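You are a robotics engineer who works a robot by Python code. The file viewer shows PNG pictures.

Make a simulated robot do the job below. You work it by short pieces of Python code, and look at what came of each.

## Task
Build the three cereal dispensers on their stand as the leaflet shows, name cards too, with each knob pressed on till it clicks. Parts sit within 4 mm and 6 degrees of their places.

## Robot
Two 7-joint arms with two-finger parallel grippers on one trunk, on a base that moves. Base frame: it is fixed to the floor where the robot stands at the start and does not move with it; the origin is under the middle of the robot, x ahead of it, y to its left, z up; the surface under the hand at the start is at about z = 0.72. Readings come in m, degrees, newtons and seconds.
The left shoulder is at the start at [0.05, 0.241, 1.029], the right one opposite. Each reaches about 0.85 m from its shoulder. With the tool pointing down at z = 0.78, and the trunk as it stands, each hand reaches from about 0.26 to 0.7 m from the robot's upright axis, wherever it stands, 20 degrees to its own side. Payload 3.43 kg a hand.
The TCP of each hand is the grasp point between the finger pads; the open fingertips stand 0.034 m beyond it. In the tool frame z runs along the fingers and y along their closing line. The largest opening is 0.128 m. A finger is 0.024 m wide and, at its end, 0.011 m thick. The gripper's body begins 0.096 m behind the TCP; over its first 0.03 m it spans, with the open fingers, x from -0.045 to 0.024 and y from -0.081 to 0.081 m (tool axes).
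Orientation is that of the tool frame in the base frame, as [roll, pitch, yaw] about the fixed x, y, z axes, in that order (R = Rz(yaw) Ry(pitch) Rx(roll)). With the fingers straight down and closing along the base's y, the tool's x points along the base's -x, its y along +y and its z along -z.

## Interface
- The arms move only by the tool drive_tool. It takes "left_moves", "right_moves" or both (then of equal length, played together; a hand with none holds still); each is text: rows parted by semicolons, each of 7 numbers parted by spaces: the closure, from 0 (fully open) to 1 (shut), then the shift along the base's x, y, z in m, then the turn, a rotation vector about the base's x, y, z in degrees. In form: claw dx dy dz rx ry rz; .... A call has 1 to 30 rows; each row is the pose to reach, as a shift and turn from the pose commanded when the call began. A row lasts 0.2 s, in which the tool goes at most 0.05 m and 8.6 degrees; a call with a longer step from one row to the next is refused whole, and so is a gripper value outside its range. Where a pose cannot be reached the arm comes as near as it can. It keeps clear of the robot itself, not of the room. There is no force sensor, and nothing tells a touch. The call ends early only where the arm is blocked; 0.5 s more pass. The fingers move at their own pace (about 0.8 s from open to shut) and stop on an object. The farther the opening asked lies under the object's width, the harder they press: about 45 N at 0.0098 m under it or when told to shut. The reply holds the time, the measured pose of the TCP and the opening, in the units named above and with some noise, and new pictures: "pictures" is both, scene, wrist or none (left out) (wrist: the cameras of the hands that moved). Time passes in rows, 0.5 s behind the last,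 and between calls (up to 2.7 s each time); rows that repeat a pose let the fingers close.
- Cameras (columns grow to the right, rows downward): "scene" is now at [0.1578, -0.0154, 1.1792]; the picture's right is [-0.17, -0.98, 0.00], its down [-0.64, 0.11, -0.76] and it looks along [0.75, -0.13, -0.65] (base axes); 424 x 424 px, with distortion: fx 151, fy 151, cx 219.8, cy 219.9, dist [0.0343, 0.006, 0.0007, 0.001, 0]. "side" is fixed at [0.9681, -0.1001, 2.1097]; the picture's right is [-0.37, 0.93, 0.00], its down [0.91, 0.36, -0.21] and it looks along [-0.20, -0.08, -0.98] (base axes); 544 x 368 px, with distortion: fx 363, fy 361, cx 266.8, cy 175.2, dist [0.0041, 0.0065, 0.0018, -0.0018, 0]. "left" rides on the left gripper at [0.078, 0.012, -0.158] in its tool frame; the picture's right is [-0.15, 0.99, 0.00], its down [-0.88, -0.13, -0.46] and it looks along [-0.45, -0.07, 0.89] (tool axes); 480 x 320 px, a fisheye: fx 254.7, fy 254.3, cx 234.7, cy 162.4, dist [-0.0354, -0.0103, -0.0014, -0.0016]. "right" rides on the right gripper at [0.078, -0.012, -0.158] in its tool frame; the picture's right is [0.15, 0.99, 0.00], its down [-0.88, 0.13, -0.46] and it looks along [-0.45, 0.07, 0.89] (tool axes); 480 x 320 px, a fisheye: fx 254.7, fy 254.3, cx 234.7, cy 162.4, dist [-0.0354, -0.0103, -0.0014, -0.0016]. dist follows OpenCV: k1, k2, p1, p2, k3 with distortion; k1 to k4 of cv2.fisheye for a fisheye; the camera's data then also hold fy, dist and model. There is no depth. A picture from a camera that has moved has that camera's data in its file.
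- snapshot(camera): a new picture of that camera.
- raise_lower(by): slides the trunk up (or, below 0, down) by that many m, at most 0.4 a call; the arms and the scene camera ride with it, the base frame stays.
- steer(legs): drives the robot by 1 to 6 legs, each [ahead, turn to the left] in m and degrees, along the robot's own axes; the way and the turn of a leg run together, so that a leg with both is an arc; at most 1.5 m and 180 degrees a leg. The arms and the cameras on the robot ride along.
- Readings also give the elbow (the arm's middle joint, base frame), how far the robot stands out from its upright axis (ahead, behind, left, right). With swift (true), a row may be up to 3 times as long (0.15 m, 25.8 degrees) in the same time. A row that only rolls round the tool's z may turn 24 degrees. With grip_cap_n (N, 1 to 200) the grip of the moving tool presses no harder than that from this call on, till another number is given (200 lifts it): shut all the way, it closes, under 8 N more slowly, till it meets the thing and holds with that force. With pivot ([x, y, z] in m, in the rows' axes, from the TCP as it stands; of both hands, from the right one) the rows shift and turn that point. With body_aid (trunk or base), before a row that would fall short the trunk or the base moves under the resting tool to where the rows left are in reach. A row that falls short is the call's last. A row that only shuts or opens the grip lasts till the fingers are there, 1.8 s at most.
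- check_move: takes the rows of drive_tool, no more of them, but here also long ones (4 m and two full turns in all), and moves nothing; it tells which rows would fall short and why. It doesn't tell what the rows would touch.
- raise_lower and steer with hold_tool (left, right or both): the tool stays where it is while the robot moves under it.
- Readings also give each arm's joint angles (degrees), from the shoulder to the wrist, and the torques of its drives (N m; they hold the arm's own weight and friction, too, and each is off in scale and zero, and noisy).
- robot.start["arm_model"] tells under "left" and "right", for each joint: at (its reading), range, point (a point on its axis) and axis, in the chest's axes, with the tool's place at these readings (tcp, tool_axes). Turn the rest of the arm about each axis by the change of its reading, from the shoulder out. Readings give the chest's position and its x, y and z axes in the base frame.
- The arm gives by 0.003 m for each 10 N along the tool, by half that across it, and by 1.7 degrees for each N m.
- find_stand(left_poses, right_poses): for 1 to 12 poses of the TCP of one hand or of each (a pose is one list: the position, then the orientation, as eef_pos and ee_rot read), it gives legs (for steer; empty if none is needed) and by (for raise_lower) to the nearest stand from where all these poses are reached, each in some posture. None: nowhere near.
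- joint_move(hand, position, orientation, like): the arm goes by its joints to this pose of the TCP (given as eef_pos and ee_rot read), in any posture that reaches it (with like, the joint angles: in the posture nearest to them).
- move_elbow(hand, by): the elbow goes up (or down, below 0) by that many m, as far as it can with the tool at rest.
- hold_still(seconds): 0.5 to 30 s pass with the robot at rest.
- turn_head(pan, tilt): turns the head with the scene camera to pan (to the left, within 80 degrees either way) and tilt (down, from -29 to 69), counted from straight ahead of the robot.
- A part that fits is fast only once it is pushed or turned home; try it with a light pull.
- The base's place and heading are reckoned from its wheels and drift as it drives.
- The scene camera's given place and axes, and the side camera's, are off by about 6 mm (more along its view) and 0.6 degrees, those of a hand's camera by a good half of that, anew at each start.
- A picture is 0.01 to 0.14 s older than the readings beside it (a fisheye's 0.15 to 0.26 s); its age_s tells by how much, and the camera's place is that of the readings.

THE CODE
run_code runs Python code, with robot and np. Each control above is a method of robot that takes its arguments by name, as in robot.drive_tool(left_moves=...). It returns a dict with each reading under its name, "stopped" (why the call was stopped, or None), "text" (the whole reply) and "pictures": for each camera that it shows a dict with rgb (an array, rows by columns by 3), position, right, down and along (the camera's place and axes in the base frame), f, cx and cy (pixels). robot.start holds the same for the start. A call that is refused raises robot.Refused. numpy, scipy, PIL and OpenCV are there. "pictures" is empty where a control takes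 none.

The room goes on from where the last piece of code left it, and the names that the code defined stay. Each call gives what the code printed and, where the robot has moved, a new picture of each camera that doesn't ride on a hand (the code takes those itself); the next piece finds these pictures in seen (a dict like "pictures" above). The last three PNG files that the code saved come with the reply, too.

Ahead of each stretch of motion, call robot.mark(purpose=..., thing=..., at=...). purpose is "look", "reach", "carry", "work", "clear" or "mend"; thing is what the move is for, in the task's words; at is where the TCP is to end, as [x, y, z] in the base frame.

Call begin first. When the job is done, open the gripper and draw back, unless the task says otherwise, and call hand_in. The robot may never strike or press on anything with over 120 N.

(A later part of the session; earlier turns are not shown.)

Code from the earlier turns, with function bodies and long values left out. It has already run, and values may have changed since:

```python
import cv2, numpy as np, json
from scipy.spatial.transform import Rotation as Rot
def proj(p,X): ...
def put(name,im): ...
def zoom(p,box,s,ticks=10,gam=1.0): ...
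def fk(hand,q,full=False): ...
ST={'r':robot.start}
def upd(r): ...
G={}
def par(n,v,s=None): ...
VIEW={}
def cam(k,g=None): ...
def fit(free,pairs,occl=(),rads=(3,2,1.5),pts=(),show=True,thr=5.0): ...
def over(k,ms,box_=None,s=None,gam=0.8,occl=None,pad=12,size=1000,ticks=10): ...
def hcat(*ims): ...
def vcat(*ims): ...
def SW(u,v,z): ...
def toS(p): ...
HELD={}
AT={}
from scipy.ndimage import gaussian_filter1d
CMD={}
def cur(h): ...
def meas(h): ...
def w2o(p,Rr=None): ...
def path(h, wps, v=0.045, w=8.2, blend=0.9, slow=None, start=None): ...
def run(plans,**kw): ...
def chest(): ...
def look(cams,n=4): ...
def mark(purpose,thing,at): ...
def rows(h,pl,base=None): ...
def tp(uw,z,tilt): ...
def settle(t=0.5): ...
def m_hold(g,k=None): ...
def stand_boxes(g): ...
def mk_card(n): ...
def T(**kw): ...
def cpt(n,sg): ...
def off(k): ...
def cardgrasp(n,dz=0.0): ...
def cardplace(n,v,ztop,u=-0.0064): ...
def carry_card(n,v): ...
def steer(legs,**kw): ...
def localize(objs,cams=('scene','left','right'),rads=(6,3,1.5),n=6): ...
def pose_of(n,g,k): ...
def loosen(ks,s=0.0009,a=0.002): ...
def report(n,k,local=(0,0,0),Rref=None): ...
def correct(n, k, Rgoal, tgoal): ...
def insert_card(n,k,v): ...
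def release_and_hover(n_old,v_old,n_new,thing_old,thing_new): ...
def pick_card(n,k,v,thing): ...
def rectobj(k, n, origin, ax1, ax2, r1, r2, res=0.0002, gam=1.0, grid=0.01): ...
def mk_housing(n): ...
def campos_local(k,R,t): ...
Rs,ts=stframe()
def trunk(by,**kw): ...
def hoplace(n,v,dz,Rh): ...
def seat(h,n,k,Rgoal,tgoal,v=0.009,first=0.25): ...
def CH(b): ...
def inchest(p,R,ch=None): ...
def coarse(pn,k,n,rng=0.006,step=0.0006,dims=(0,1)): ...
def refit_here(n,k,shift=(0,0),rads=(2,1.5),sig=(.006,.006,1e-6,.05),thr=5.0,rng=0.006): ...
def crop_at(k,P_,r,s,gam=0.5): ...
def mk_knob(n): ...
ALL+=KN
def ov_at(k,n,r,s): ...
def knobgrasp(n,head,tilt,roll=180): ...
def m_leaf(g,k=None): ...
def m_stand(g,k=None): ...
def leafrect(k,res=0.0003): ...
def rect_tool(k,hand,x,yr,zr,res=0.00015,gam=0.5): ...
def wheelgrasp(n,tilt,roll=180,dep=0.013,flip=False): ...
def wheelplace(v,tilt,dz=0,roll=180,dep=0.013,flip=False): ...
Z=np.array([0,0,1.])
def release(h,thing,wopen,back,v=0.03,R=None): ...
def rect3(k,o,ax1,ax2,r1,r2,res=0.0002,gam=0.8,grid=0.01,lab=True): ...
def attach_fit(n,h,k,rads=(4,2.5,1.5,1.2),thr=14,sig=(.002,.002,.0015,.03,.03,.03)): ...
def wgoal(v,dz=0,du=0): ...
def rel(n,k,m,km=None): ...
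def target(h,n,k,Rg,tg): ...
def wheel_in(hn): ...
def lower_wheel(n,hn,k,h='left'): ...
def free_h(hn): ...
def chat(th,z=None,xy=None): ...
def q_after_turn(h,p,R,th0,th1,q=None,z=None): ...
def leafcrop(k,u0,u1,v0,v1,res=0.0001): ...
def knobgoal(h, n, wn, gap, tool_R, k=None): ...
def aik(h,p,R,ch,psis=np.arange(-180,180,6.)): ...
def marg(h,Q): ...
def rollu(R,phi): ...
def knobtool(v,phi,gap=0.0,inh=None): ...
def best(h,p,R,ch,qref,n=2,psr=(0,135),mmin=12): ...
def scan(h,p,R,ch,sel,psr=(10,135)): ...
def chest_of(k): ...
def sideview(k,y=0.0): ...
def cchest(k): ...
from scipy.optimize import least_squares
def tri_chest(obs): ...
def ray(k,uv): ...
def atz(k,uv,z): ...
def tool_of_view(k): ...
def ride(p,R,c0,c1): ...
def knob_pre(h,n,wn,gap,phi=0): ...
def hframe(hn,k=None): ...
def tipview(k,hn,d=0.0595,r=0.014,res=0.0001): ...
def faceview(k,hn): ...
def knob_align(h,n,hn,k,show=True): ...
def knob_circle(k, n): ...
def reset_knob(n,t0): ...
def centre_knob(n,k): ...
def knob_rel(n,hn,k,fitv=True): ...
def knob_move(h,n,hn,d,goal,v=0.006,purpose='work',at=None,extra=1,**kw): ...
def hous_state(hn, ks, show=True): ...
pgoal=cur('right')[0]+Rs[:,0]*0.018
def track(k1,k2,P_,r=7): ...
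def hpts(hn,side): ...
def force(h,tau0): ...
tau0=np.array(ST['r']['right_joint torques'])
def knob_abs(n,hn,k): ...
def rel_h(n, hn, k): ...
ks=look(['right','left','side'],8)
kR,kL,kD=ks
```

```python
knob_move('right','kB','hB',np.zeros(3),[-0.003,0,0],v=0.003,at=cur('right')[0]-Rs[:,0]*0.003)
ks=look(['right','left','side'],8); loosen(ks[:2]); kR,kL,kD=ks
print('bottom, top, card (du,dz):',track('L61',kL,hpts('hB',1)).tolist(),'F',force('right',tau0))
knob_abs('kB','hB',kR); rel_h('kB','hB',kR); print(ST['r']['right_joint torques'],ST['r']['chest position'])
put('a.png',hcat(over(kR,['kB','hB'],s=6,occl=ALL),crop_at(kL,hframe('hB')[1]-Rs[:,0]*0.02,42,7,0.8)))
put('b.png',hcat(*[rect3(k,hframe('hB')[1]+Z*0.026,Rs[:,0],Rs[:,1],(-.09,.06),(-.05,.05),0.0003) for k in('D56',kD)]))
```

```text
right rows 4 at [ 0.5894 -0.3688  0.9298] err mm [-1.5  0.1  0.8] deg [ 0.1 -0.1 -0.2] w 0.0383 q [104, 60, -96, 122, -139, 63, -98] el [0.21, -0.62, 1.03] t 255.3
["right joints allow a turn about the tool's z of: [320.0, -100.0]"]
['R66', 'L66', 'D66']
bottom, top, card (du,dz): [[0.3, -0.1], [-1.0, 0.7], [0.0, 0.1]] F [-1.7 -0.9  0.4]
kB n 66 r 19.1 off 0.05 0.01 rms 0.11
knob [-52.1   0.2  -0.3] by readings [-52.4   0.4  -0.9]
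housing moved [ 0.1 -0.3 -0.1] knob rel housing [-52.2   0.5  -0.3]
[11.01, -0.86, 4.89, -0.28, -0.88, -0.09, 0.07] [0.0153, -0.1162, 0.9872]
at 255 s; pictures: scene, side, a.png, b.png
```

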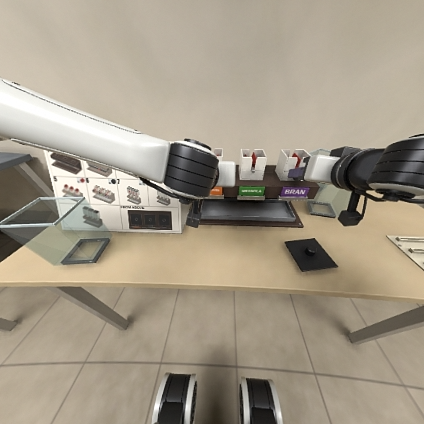

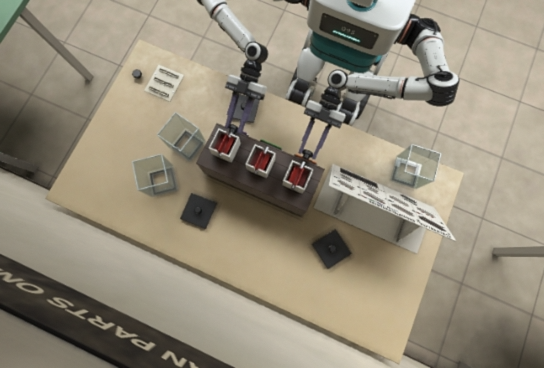

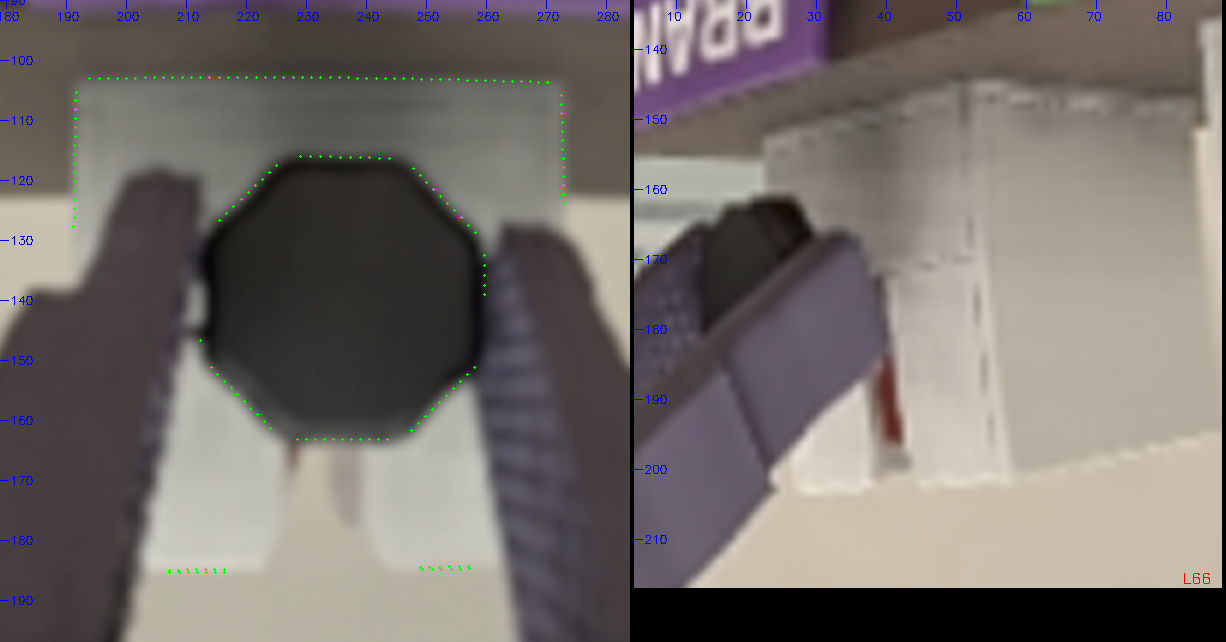

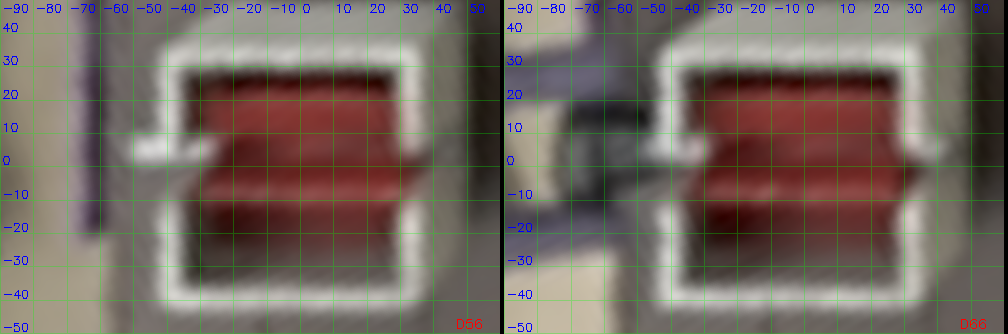

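```python
R_,t_=hframe('hB'); p0,R0=cur('right'); a_=R_[:,0]
pc0=p0-a_*0.0075+Z*0.0002   # commanded pose with the stem's end at the axle tip
pl=path('right',[(pc0+a_*0.018-Z*0.0002,R0,None,0.005),(pc0+a_*0.0295-Z*0.0036,R0,None,0.0028)],blend=0.4); pl+=[pl[-1]]
mark('work','knob',pc0+a_*0.021); 
r=upd(robot.drive_tool(right_moves=rows('right',pl),grip_cap_n=200)); CMD['right']=w2o(*pl[-1][:2])
print(r['stopped'],'err',((meas('right')[0]-pl[-1][0])*1000).round(1),r['right_grip_width'],r['clock']); print(r['text'][-400:])
ks=look(['right','left','side'],8); loosen(ks[:2]); kR,kL,kD=ks
print('bottom, top, card (du,dz):',track('L61',kL,hpts('hB',1)).tolist(),'F',force('right',tau0))
knob_abs('kB','hB',kR); rel_h('kB','hB',kR); print(ST['r']['right_joint torques'],ST['r']['chest position'])
put('a.png',hcat(over(kR,['kB','hB'],s=6,occl=ALL),crop_at(kL,hframe('hB')[1]-Rs[:,0]*0.02,42,7,0.8)))
put('b.png',hcat(*[rect3(k,hframe('hB')[1]+Z*0.026,Rs[:,0],Rs[:,1],(-.09,.06),(-.05,.05),0.0003) for k in('D56',kD)]))
```

```text
None err [-10.9   1.4   7.2] 0.0378 257.2
.61, 0.05]
right_elbow: [0.2209, -0.6191, 1.0329]
right joints allow a turn about the tool's z of: [320.0, -100.0]
trunk travel left (down, up): [-0.156, 0.245]
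robot x, y, heading: [0.0192, -0.1154, -2.5]
stands out: [0.632, 0.28, 0.384, 0.557]
chest position: [0.0131, -0.1164, 0.9844]
chest axes: [[0.9992, -0.041, 0.0035], [0.041, 0.9992, 0.0], [-0.0035, 0.0002, 1.0]]
head pan, tilt: [2.0, 41.9]
['R67', 'L67', 'D67']
bottom, top, card (du,dz): [[4.8, 0.6], [6.1, 0.9], [2.7, -1.7]] F [24.9  5.1 -8.8]
kB n 53 r 19.1 off 0.09 0.02 rms 0.11
knob [-41.1   0.2   3.1] by readings [-39.7   1.3   2.3]
housing moved [ 1.5 -0.1  2.8] knob rel housing [-42.6   0.3   0.3]
[7.07, -3.87, 2.89, -4.8, -1.25, -0.61, 0.05] [0.0131, -0.1164, 0.9844]
at 257 s; pictures: scene, side, a.png, b.png
```

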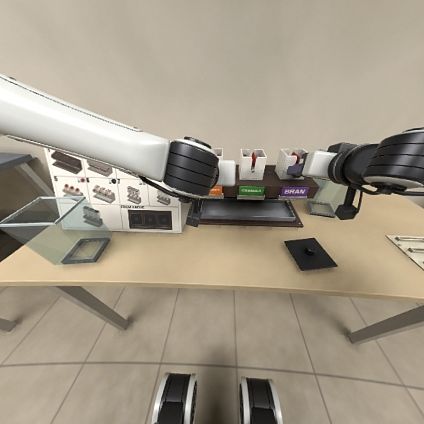

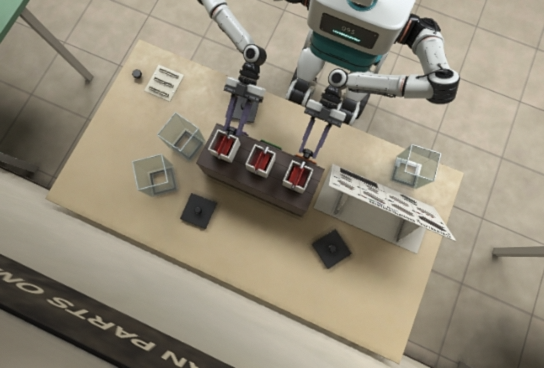

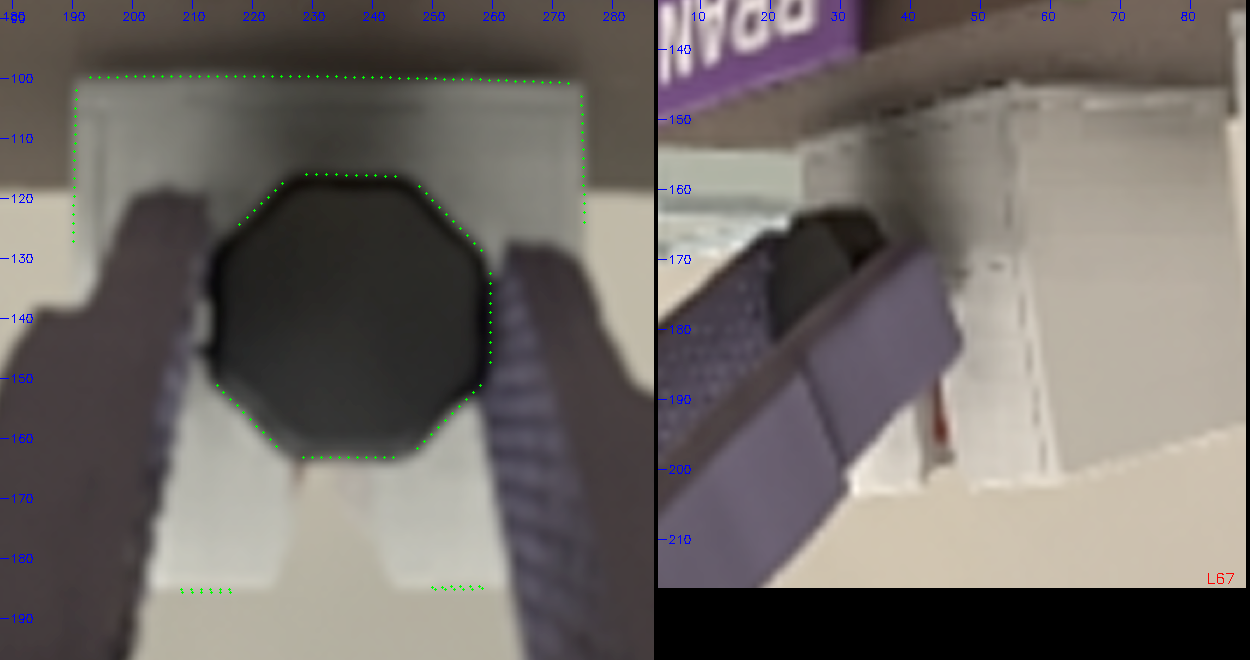

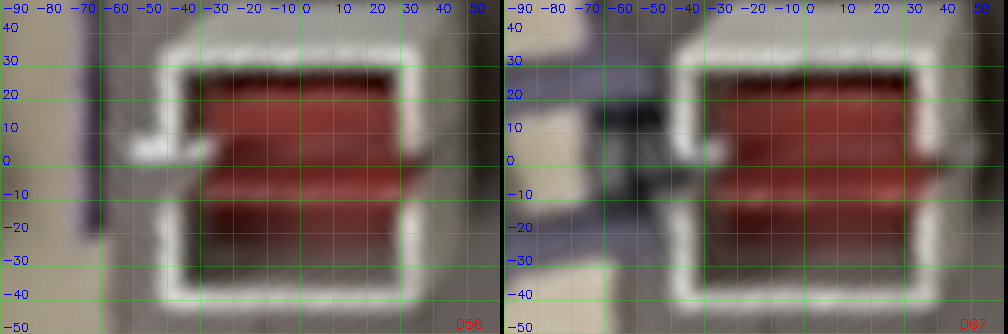

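```python
pl=path('right',[(pc0+a_*0.018-Z*0.0002,R0,None,0.005),(pc0+a_*0.0095,R0,None,0.004)],blend=0.4); pl+=[pl[-1]]
mark('work','knob',pl[-1][0]); run({'right':pl})
ks=look(['right','left','side'],8); loosen(ks[:2]); kR,kL,kD=ks
print('bottom, top, card (du,dz):',track('L61',kL,hpts('hB',1)).tolist(),'F',force('right',tau0))
knob_abs('kB','hB',kR); rel_h('kB','hB',kR); print(ST['r']['right_joint torques'],ST['r']['chest position'])
put('a.png',hcat(over(kR,['kB','hB'],s=6,occl=ALL),crop_at(kL,hframe('hB')[1]-Rs[:,0]*0.02,42,7,0.8)))
put('b.png',hcat(*[rect3(k,hframe('hB')[1]+Z*0.026,Rs[:,0],Rs[:,1],(-.09,.06),(-.05,.05),0.0003) for k in('D66',kD)]))
```

```text
right rows 7 at [ 0.5929 -0.3685  0.9293] err mm [-0.   0.5  0.1] deg [ 0.1  0.1 -0.2] w 0.0378 q [106, 59, -98, 122, -138, 62, -98] el [0.21, -0.62, 1.03] t 258.7
["right joints allow a turn about the tool's z of: [320.0, -100.0]"]
['R68', 'L68', 'D68']
bottom, top, card (du,dz): [[2.3, -0.3], [-0.0, 0.1], [-0.1, 0.1]] F [2.2 0.9 0.7]
kB n 63 r 19.1 off 0.04 -0.00 rms 0.10
knob [-48.8  -0.7   0.5] by readings [-48.9   0.8  -1.5]
housing moved [ 1.3 -0.1 -0.1] knob rel housing [-50.1  -0.6   0.6]
[11.77, -2.02, 5.1, -0.86, -0.88, -0.14, -0.02] [0.0153, -0.117, 0.9847]
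at 259 s; pictures: scene, side, a.png, b.png
```

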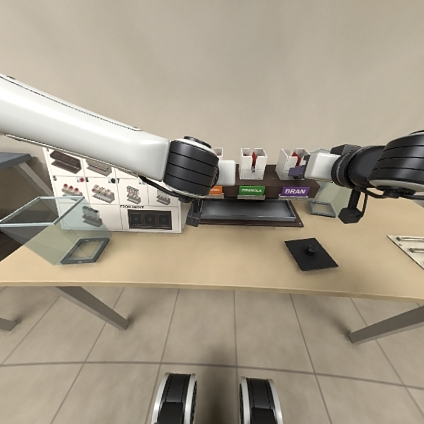

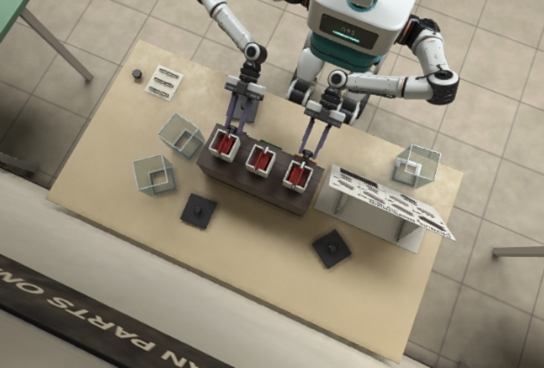

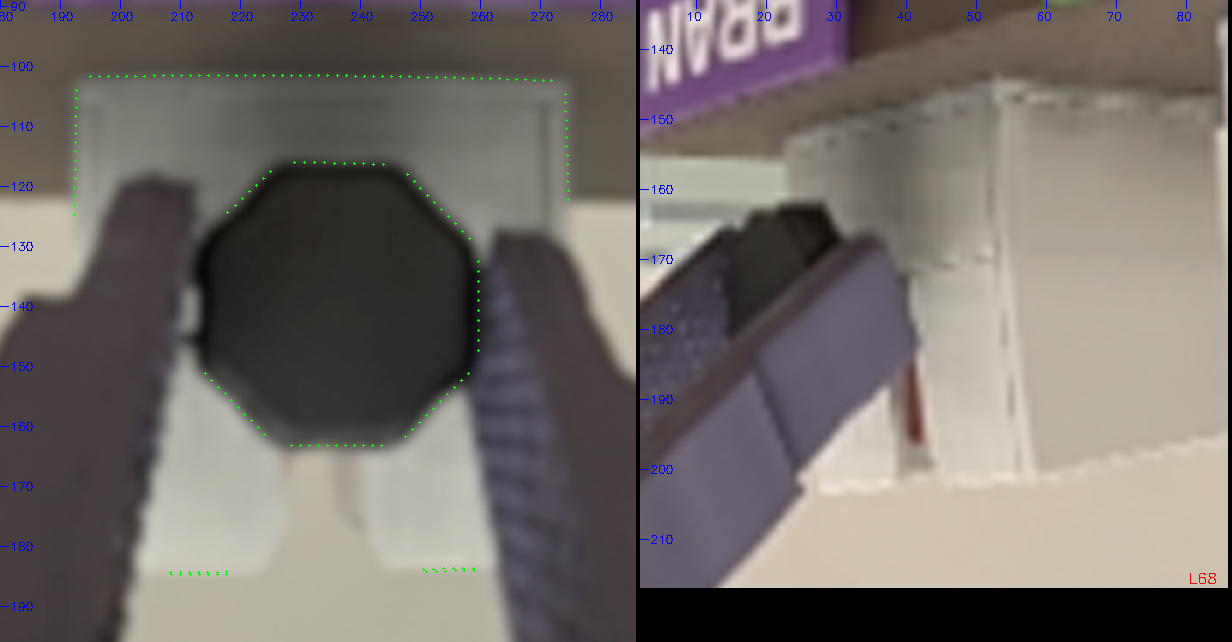

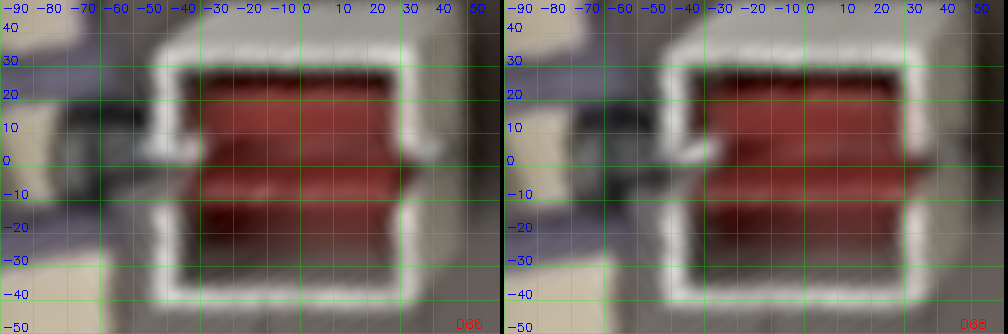

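```python
def press_to(h,pc,a_,R0,wps,at):
    pl=path(h,[(pc+a_*u+Z*z,R0,None,v) for u,z,v in wps],blend=0.4); pl+=[pl[-1]]
    mark('work','knob',at)
    r=upd(robot.drive_tool(**{h+'_moves':rows(h,pl)})); CMD[h]=w2o(*pl[-1][:2])
    print(r['stopped'],'err',(Rs.T@(meas(h)[0]-pl[-1][0])*1000).round(1),np.degrees(Rs.T@Rot.from_matrix(meas(h)[1]@R0.T).as_rotvec()).round(1),r[h+'_grip_width'],r['clock'],r['chest position'])
def watch(ref='D56'):
    global kR,kL,kD
    ks=look(['right','left','side'],8); loosen(ks[:2]); kR,kL,kD=ks
    print('bottom, top, card (du,dz):',track('L61',kL,hpts('hB',1)).tolist(),'F',force('right',tau0))
    knob_abs('kB','hB',kR); rel_h('kB','hB',kR); print(ST['r']['right_joint torques'])
    put('a.png',hcat(over(kR,['kB','hB'],s=6,occl=ALL),crop_at(kL,hframe('hB')[1]-Rs[:,0]*0.02,42,7,0.8)))
    put('b.png',hcat(*[rect3(k,hframe('hB')[1]+Z*0.026,Rs[:,0],Rs[:,1],(-.09,.06),(-.05,.05),0.0003) for k in(ref,kD)]))
press_to('right',pc0,a_,R0,[(0.018,-0.0005,0.005),(0.032,-0.0095,0.004)],pc0+a_*0.021)
watch('D67')
```

```text
None err [-14.9   0.7   8.8] [ 0.2 -0.4  0. ] 0.0378 260.6 [0.0115, -0.1169, 0.9853]
['R69', 'L69', 'D69']
bottom, top, card (du,dz): [[6.9, -1.9], [5.8, -0.7], [3.4, -2.3]] F [ 31.5   5.  -11.4]
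kB n 51 r 19.1 off -0.02 -0.09 rms 0.12
knob [-41.8   0.2   0.2] by readings [-41.1   1.1  -2. ]
housing moved [ 1.  -0.1  0.9] knob rel housing [-42.8   0.2  -0.8]
[5.76, -3.5, 2.23, -6.49, -1.42, -0.79, -0.03]
at 261 s; pictures: scene, side, a.png, b.png
```

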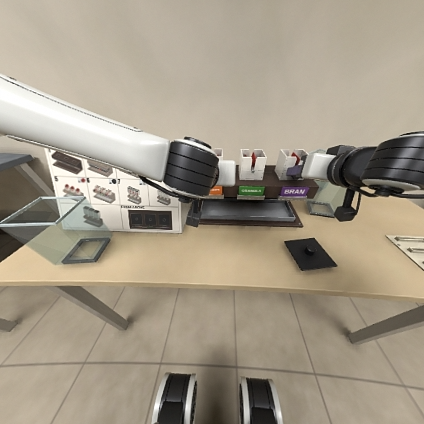

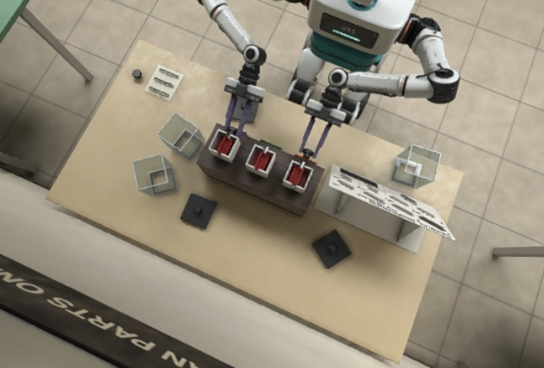

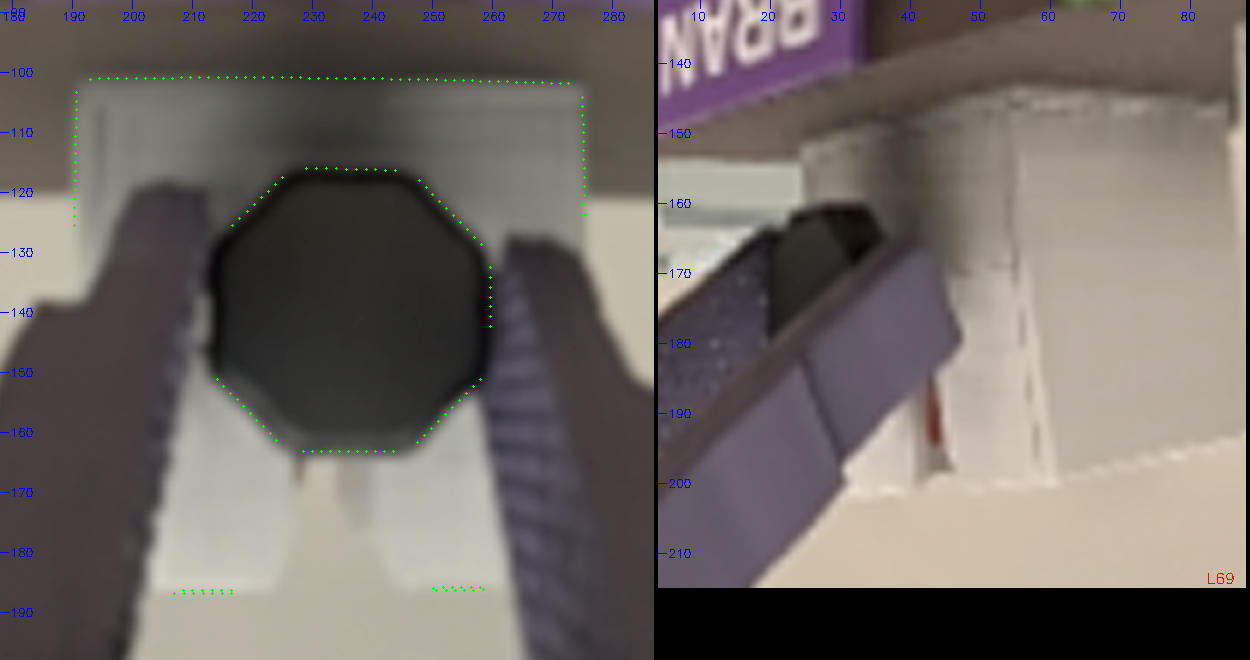

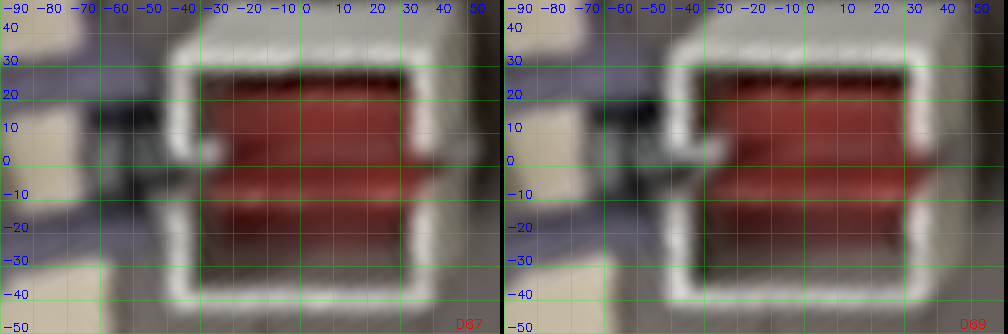

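```python
def profile(k,hn,z,v0,v1,u0=-0.1,u1=0.07):
    R_,t_=hframe(hn); uu,vv=np.meshgrid(np.arange(u0,u1,0.0002),np.linspace(v0,v1,9))
    uv=proj(cam(k),(t_+Z*z+uu[...,None]*R_[:,0]+vv[...,None]*R_[:,1]).reshape(-1,3)).reshape(*uu.shape,2).astype(np.float32)
    return uu[0]*1000,cv2.remap(VIEW[k]['img'],uv[...,0],uv[...,1],cv2.INTER_CUBIC).mean(0)
def edge(u,y,a,b,sg):
    m=(u>a)&(u<b); g=np.gradient(gaussian_filter1d(y,5))*sg; w=np.maximum(g[m]-0.4*g[m].max(),0); return round(float((u[m]*w).sum()/w.sum()),1)
for k in('D56','D65','D66','D67','D68','D69'):
    u,c=profile(k,'hB',0.038,-0.03,-0.015); y=c.mean(1); f=(edge(u,y,-46,-34,1)+edge(u,y,-38,-26,-1))/2; b=(edge(u,y,28,38,1)+edge(u,y,35,45,-1))/2
    u,c=profile(k,'hB',0.026,0.012,0.022); red=c[:,0]-c[:,1]; wf=edge(u,red,-40,-20,1)
    u,c=profile(k,'hB',0.026,-0.009,-0.003); red=c[:,0]-c[:,1]; wr=edge(u,red,25,45,-1)
    u,c=profile(k,'hB',0.019,-0.006,0.006); kf=edge(u,c.mean(1),-85,-58,-1)
    print(k,'housing walls',f,b,'wheel front',wf,'rear',wr,'knob face',kf)
put('a.png',vcat(*[hcat(*[rect3(k,hframe('hB')[1]+Z*0.0,Rs[:,0],Rs[:,1],(-.095,.06),(-.035,.035),0.0003,gam=0.7) for k in kk]) for kk in(('D56','D65','D66'),('D67','D68','D69'))]))
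def leafcrop2(k,u0,u1,v0,v1,res=0.0001): return np.clip(leafcrop(k,u0,u1,v0,v1,res),0,255).astype(np.uint8)
put('b.png',hcat(leafcrop2('L60',0.105,0.21,0.112,0.205,0.00013),leafcrop2('L60',0.21,0.315,0.112,0.205,0.00013)))
```

```text
D56 housing walls -35.85 35.45 wheel front -29.5 rear 32.3 knob face -66.8
D65 housing walls -36.95 34.55 wheel front -30.1 rear 30.0 knob face -73.0
D66 housing walls -36.9 34.55 wheel front -31.4 rear 29.9 knob face -76.9
D67 housing walls -33.05 39.099999999999994 wheel front -26.6 rear 36.2 knob face -68.9
D68 housing walls -35.7 35.55 wheel front -29.9 rear 32.3 knob face -73.6
D69 housing walls -34.7 37.0 wheel front -27.0 rear 34.0 knob face -67.8
at 261 s; pictures: a.png, b.png
```

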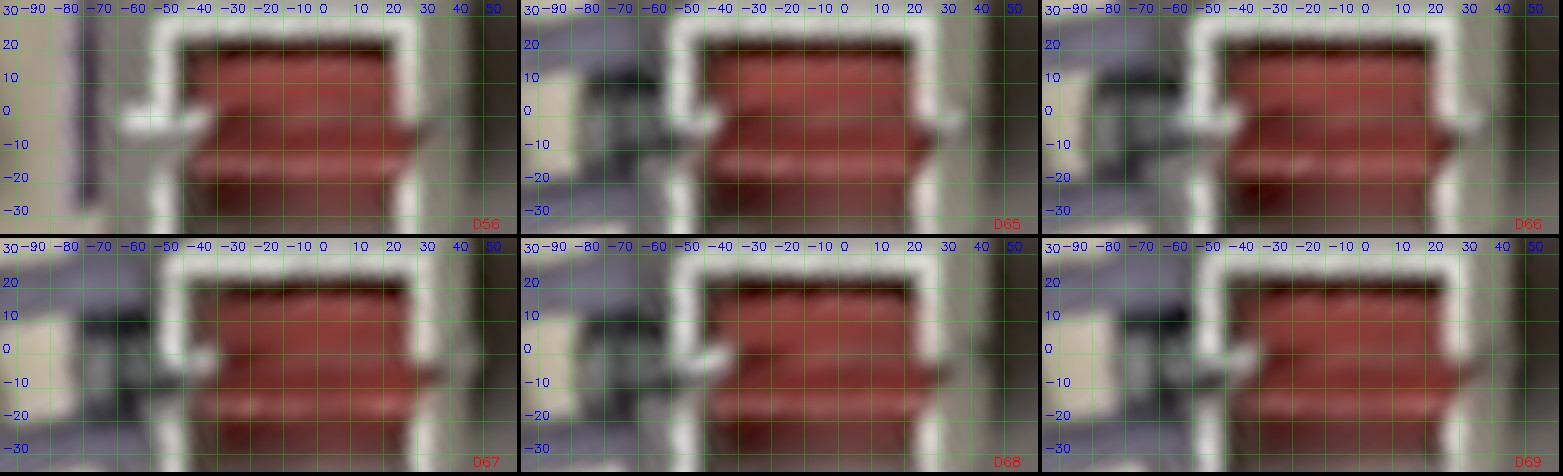

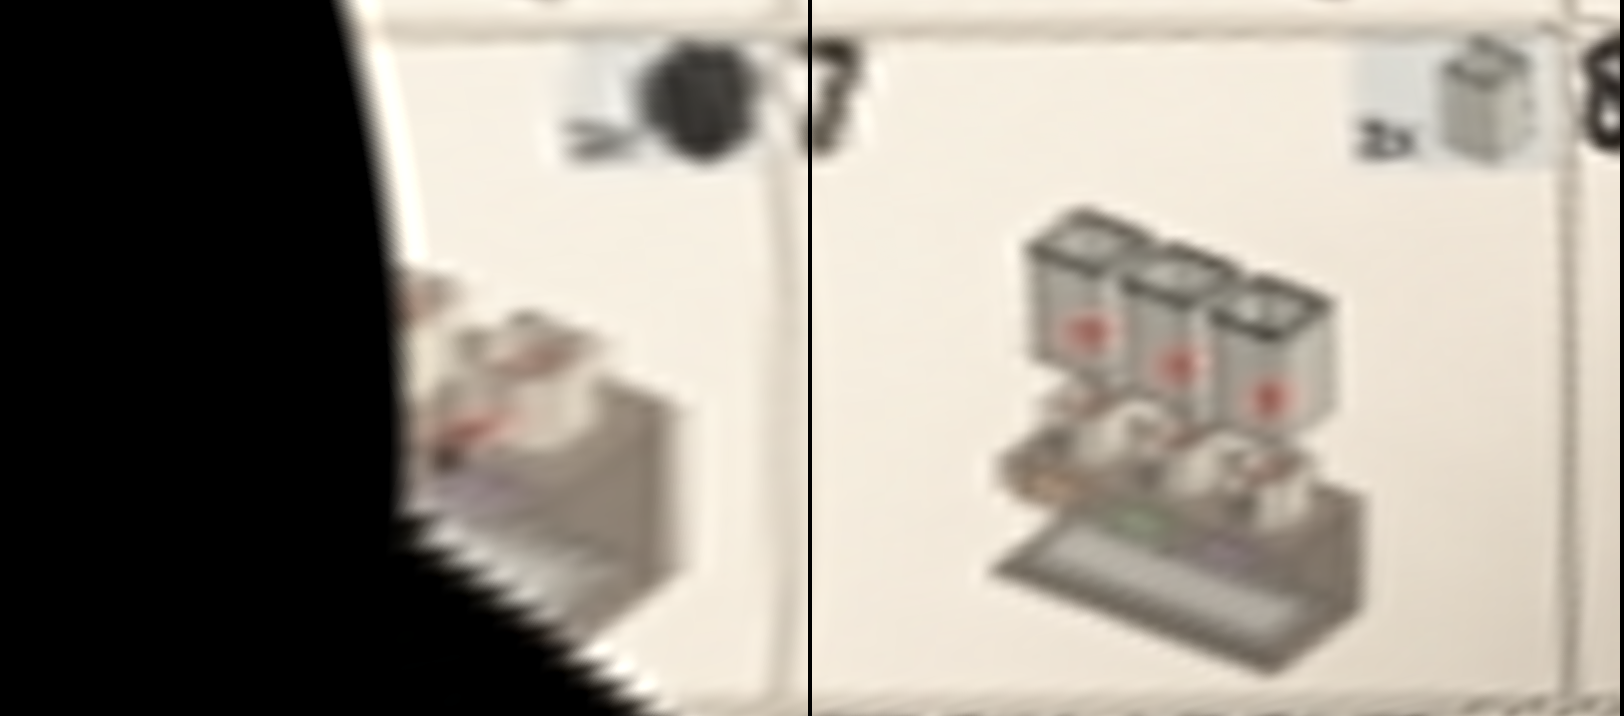

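```python
press_to('right',pc0,a_,R0,[(0.039,-0.0142,0.003)],pc0+a_*0.021)
watch('D69')
def sideprof(k,hn):
    u,c=profile(k,hn,0.038,-0.03,-0.015); y=c.mean(1); f=(edge(u,y,-46,-34,1)+edge(u,y,-38,-26,-1))/2; b=(edge(u,y,28,38,1)+edge(u,y,35,45,-1))/2
    u,c=profile(k,hn,0.026,-0.009,-0.003); red=c[:,0]-c[:,1]; wr=edge(u,red,25,45,-1)
    u,c=profile(k,hn,0.019,-0.006,0.006); kf=edge(u,c.mean(1),-85,-58,-1)
    print(k,'housing %.1f wheel rear %.1f knob face %.1f span %.1f'%((f+b)/2,wr,kf,wr-kf))
sideprof(kD,'hB')
```

```text
None err [-14.7   1.3  11.4] [ 0.2 -0.4  0.1] 0.0379 261.7 [0.0114, -0.1169, 0.9853]
['R70', 'L70', 'D70']
bottom, top, card (du,dz): [[6.8, -2.1], [5.6, -1.7], [3.3, -2.7]] F [ 35.8   6.5 -13.4]
kB n 45 r 19.4 off -1.18 -0.19 rms 0.70
knob [-36.2   0.9  -3. ] by readings [-33.9   1.8  -4.1]
housing moved [0.7 0.1 1.2] knob rel housing [-36.9   0.8  -4.2]
[5.07, -4.41, 1.62, -6.92, -1.57, -0.73, 0.12]
D70 housing 1.0 wheel rear 33.9 knob face -64.9 span 98.8
at 262 s; pictures: scene, side, a.png, b.png
```

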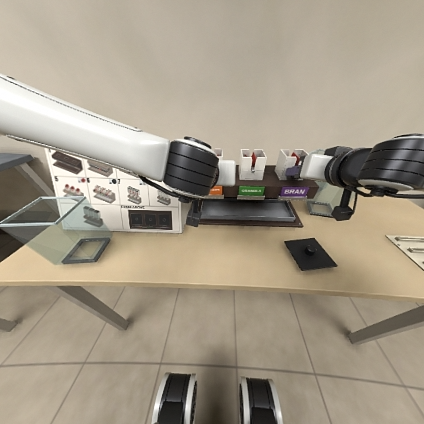

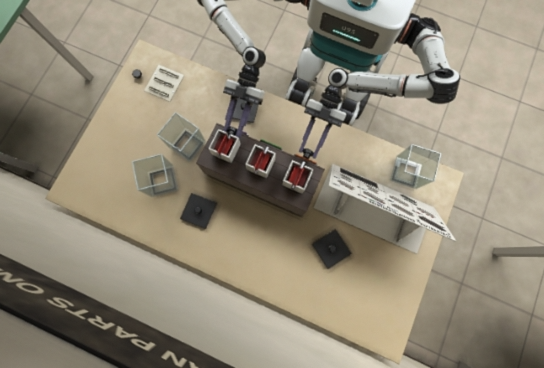

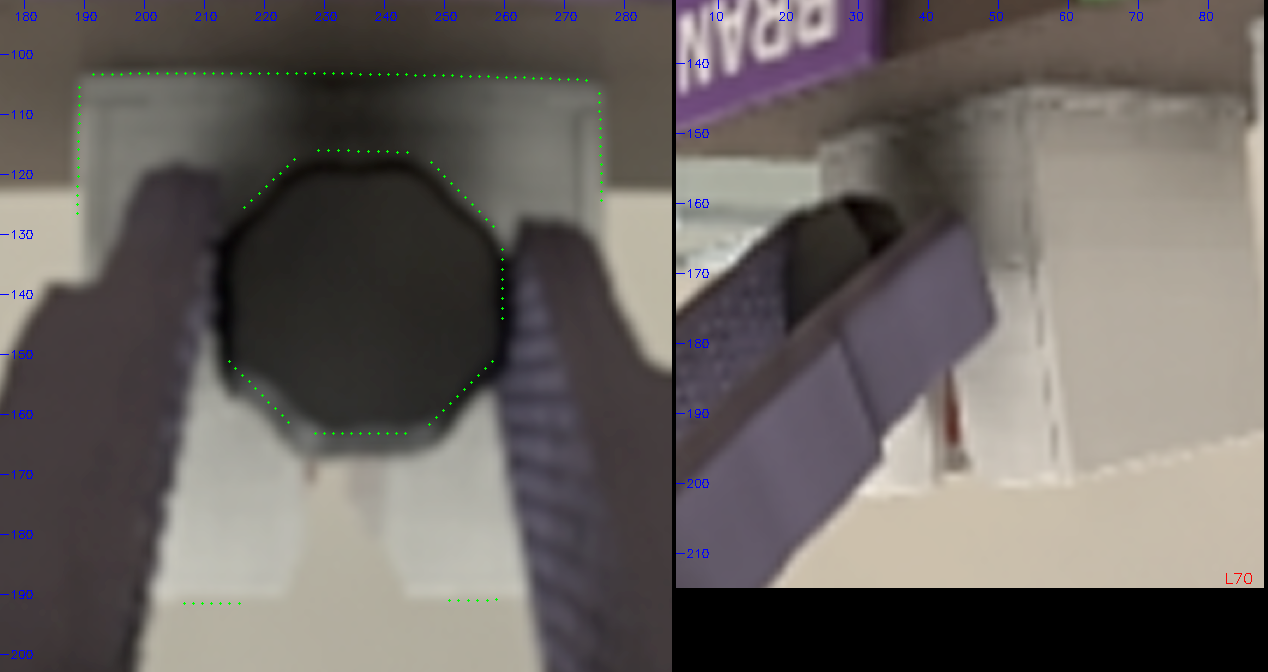

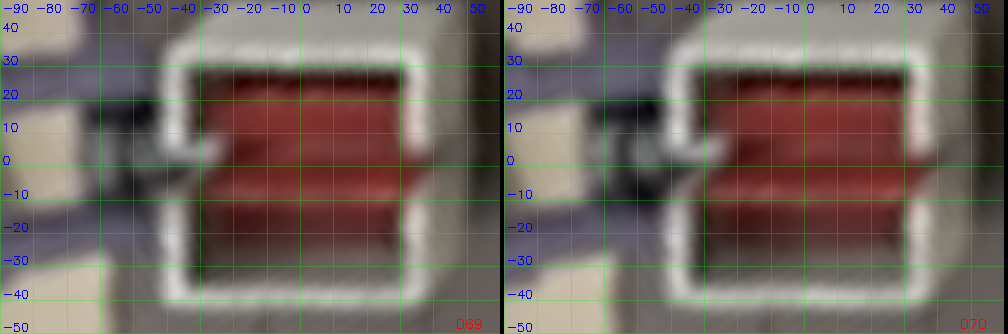

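```python
press_to('right',pc0,a_,R0,[(0.0245,-0.0026,0.005),(0.017,-0.0022,0.004)],pc0+a_*0.017)
watch('D70'); sideprof(kD,'hB')
```

```text
None err [-0.5  0.3 -0.8] [ 0.1  0.1 -0.2] 0.0376 263.4 [0.0151, -0.1171, 0.985]
['R71', 'L71', 'D71']
bottom, top, card (du,dz): [[2.3, -0.3], [-0.4, 0.3], [-0.1, 0.0]] F [0.2 0.2 2. ]
kB n 47 r 19.2 off -1.34 -0.06 rms 0.84
knob [-41.5   0.1  -3.1] by readings [-41.8   0.6  -4.6]
housing moved [-0.1 -0.4  0.1] knob rel housing [-41.4   0.5  -3.1]
[12.47, -1.62, 5.42, -0.65, -0.89, -0.2, 0.0]
D71 housing -1.6 wheel rear 29.6 knob face -73.0 span 102.6
at 263 s; pictures: scene, side, a.png, b.png
```

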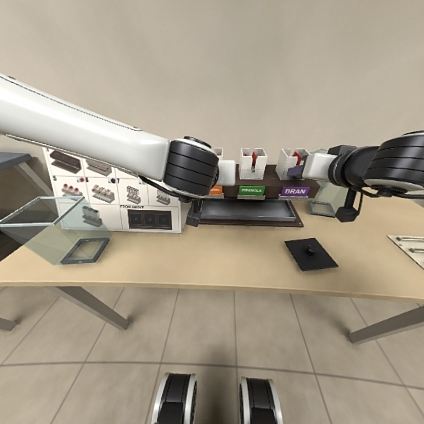

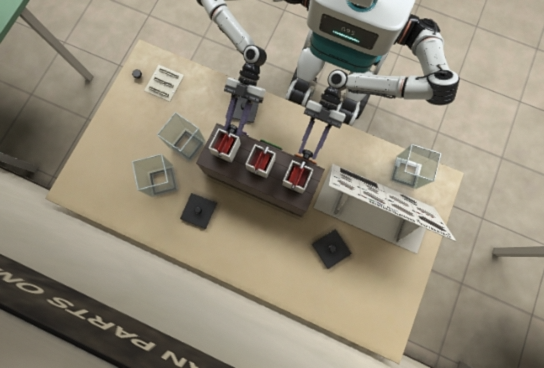

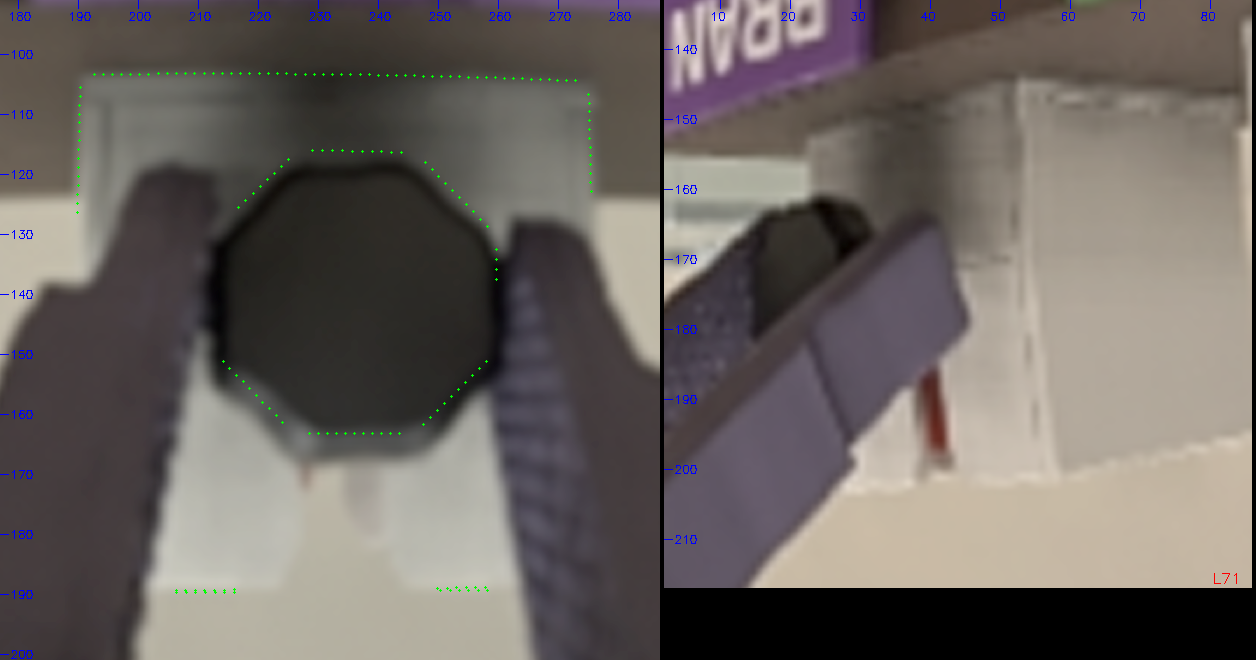

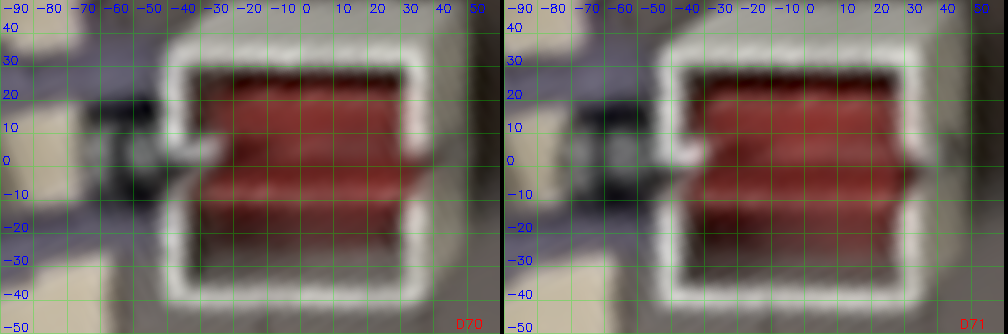

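```python
press_to('right',pc0,a_,R0,[(0.0145,-0.0022,0.003)],pc0+a_*0.0145)
watch('D71'); sideprof(kD,'hB')
```

```text
None err [ 0.4  0.3 -0.7] [ 0.2  0.1 -0.1] 0.0376 264.1 [0.0151, -0.1171, 0.9851]
['R72', 'L72', 'D72']
bottom, top, card (du,dz): [[4.6, -0.1], [-3.2, 0.8], [-0.1, 0.2]] F [-2.2 -1.1  1.2]
kB n 47 r 19.2 off -1.30 -0.01 rms 0.83
knob [-43.4  -0.2  -3. ] by readings [-43.4   0.6  -4.5]
housing moved [-1.2 -0.5  0.2] knob rel housing [-42.3   0.3  -3.2]
[11.41, -0.75, 5.27, -0.31, -0.94, -0.04, 0.06]
D72 housing -2.8 wheel rear 28.8 knob face -74.9 span 103.7
at 264 s; pictures: scene, side, a.png, b.png
```

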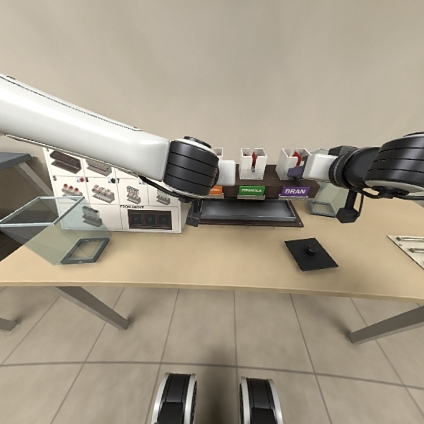

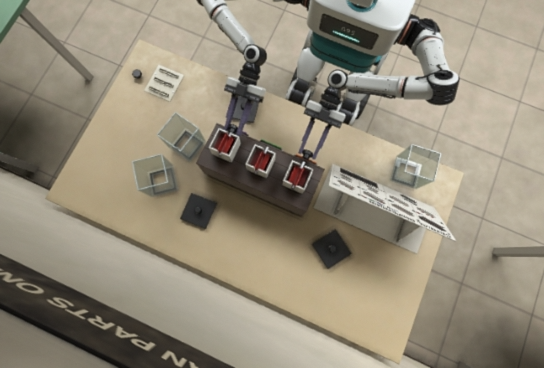

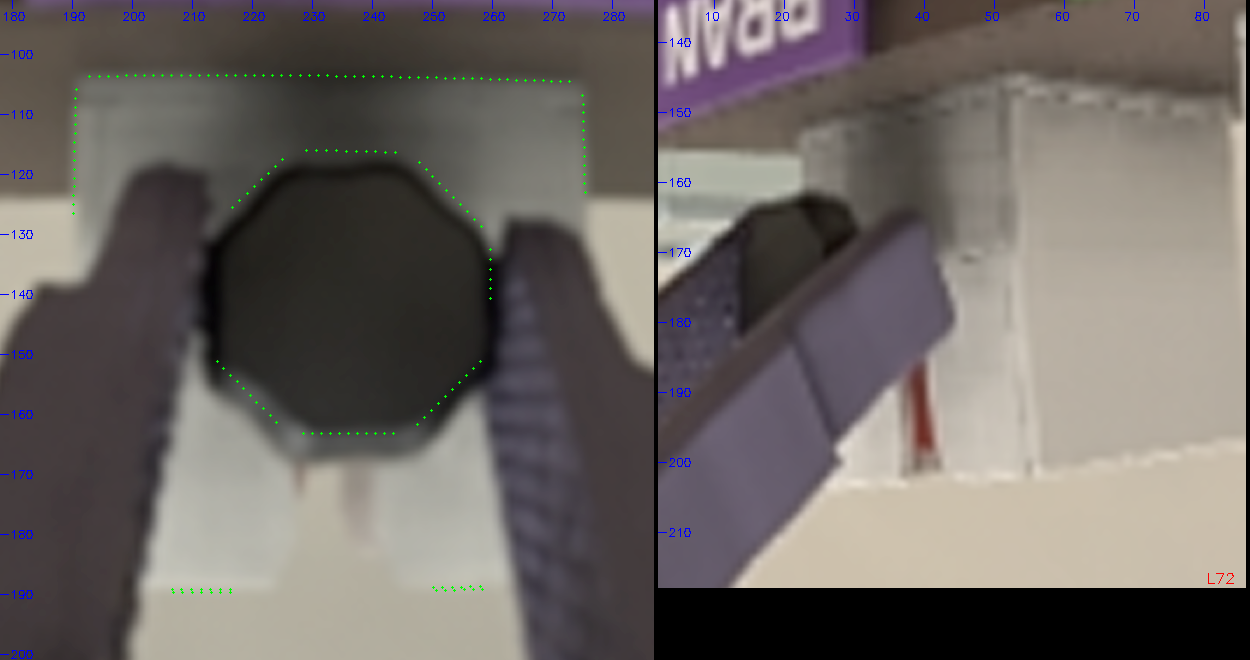

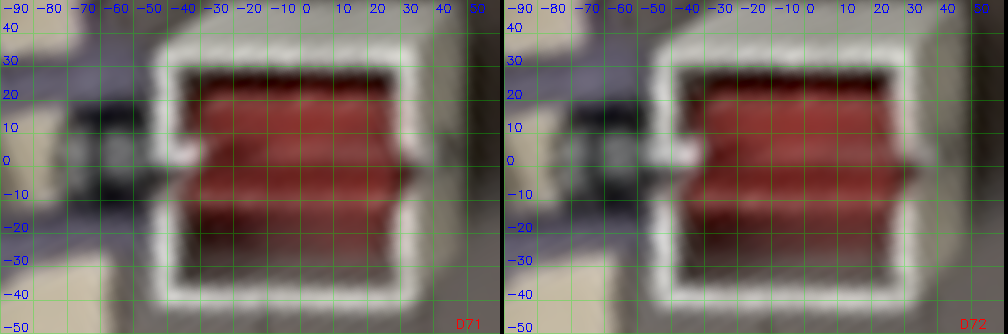

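```python
R_,t_=hframe('hB')
def lineprof(k,P0,dirv,r=0.012,spread=None):
    s=np.arange(-r,r,0.0001); Ps=[P0] if spread is None else [P0+spread*x for x in np.linspace(-1,1,11)]; out=0
    for P in Ps:
        uv=proj(cam(k),P+s[:,None]*dirv).astype(np.float32); out=out+cv2.remap(VIEW[k]['img'],uv[None,:,0],uv[None,:,1],cv2.INTER_CUBIC)[0]
    return s*1000,out/len(Ps)
cur_=[]
for k in('L61','L65','L66','L68','L69','L71','L72'):
    G['v_'+k]=G['v_L72'].copy()
    VIEW[k]['p_orig']=VIEW[k].get('p_orig',VIEW[k]['p'])
ims=[]
for k in('L61','L65','L66','L68','L69','L70','L71','L72'):
    ims.append(zoom(VIEW[k]['p'],(10,140,70,208),6,10,1.3))
put('a.png',vcat(hcat(*ims[:4]),hcat(*ims[4:])))
for k in('D56','D65','D66','D68','D69','D70','D71','D72'):
    o=[]
    for v0,v1 in((-0.03,-0.015),(0.015,0.03)):
        u,c=profile(k,'hB',0.038,v0,v1); y=c.mean(1); o+=[(edge(u,y,-48,-35,1)+edge(u,y,-39,-26,-1))/2,(edge(u,y,26,38,1)+edge(u,y,34,45,-1))/2]
    u,c=profile(k,'hB',0.026,-0.025,0.025); red=c[:,0]-c[:,1]
    print(k,np.round(o,1),'red centroid',round(float((u*np.maximum(red-15,0)).sum()/np.maximum(red-15,0).sum()),2))
put('b.png',vcat(*[hcat(*[rect3(k,hframe('hB')[1]+Z*0.0,Rs[:,0],Rs[:,1],(-.095,.06),(-.05,.04),0.0003,gam=0.7) for k in kk]) for kk in(('D65','D66','D68'),('D70','D71','D72'))]))
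```

```text
D56 [-35.8  35.4 -36.   35.2] red centroid 2.65
D65 [-37.   34.6 -37.   34.4] red centroid 0.56
D66 [-36.9  34.6 -37.2  34.4] red centroid 0.53
D68 [-35.7  35.6 -36.   35.4] red centroid 1.75
D69 [-34.7  37.  -34.7  37.2] red centroid 4.32
D70 [-34.8  36.9 -34.8  37. ] red centroid 3.96
D71 [-37.3  34.2 -37.   34.4] red centroid 0.2
D72 [-38.7  32.7 -38.8  32.6] red centroid -1.55
at 264 s; pictures: a.png, b.png
```

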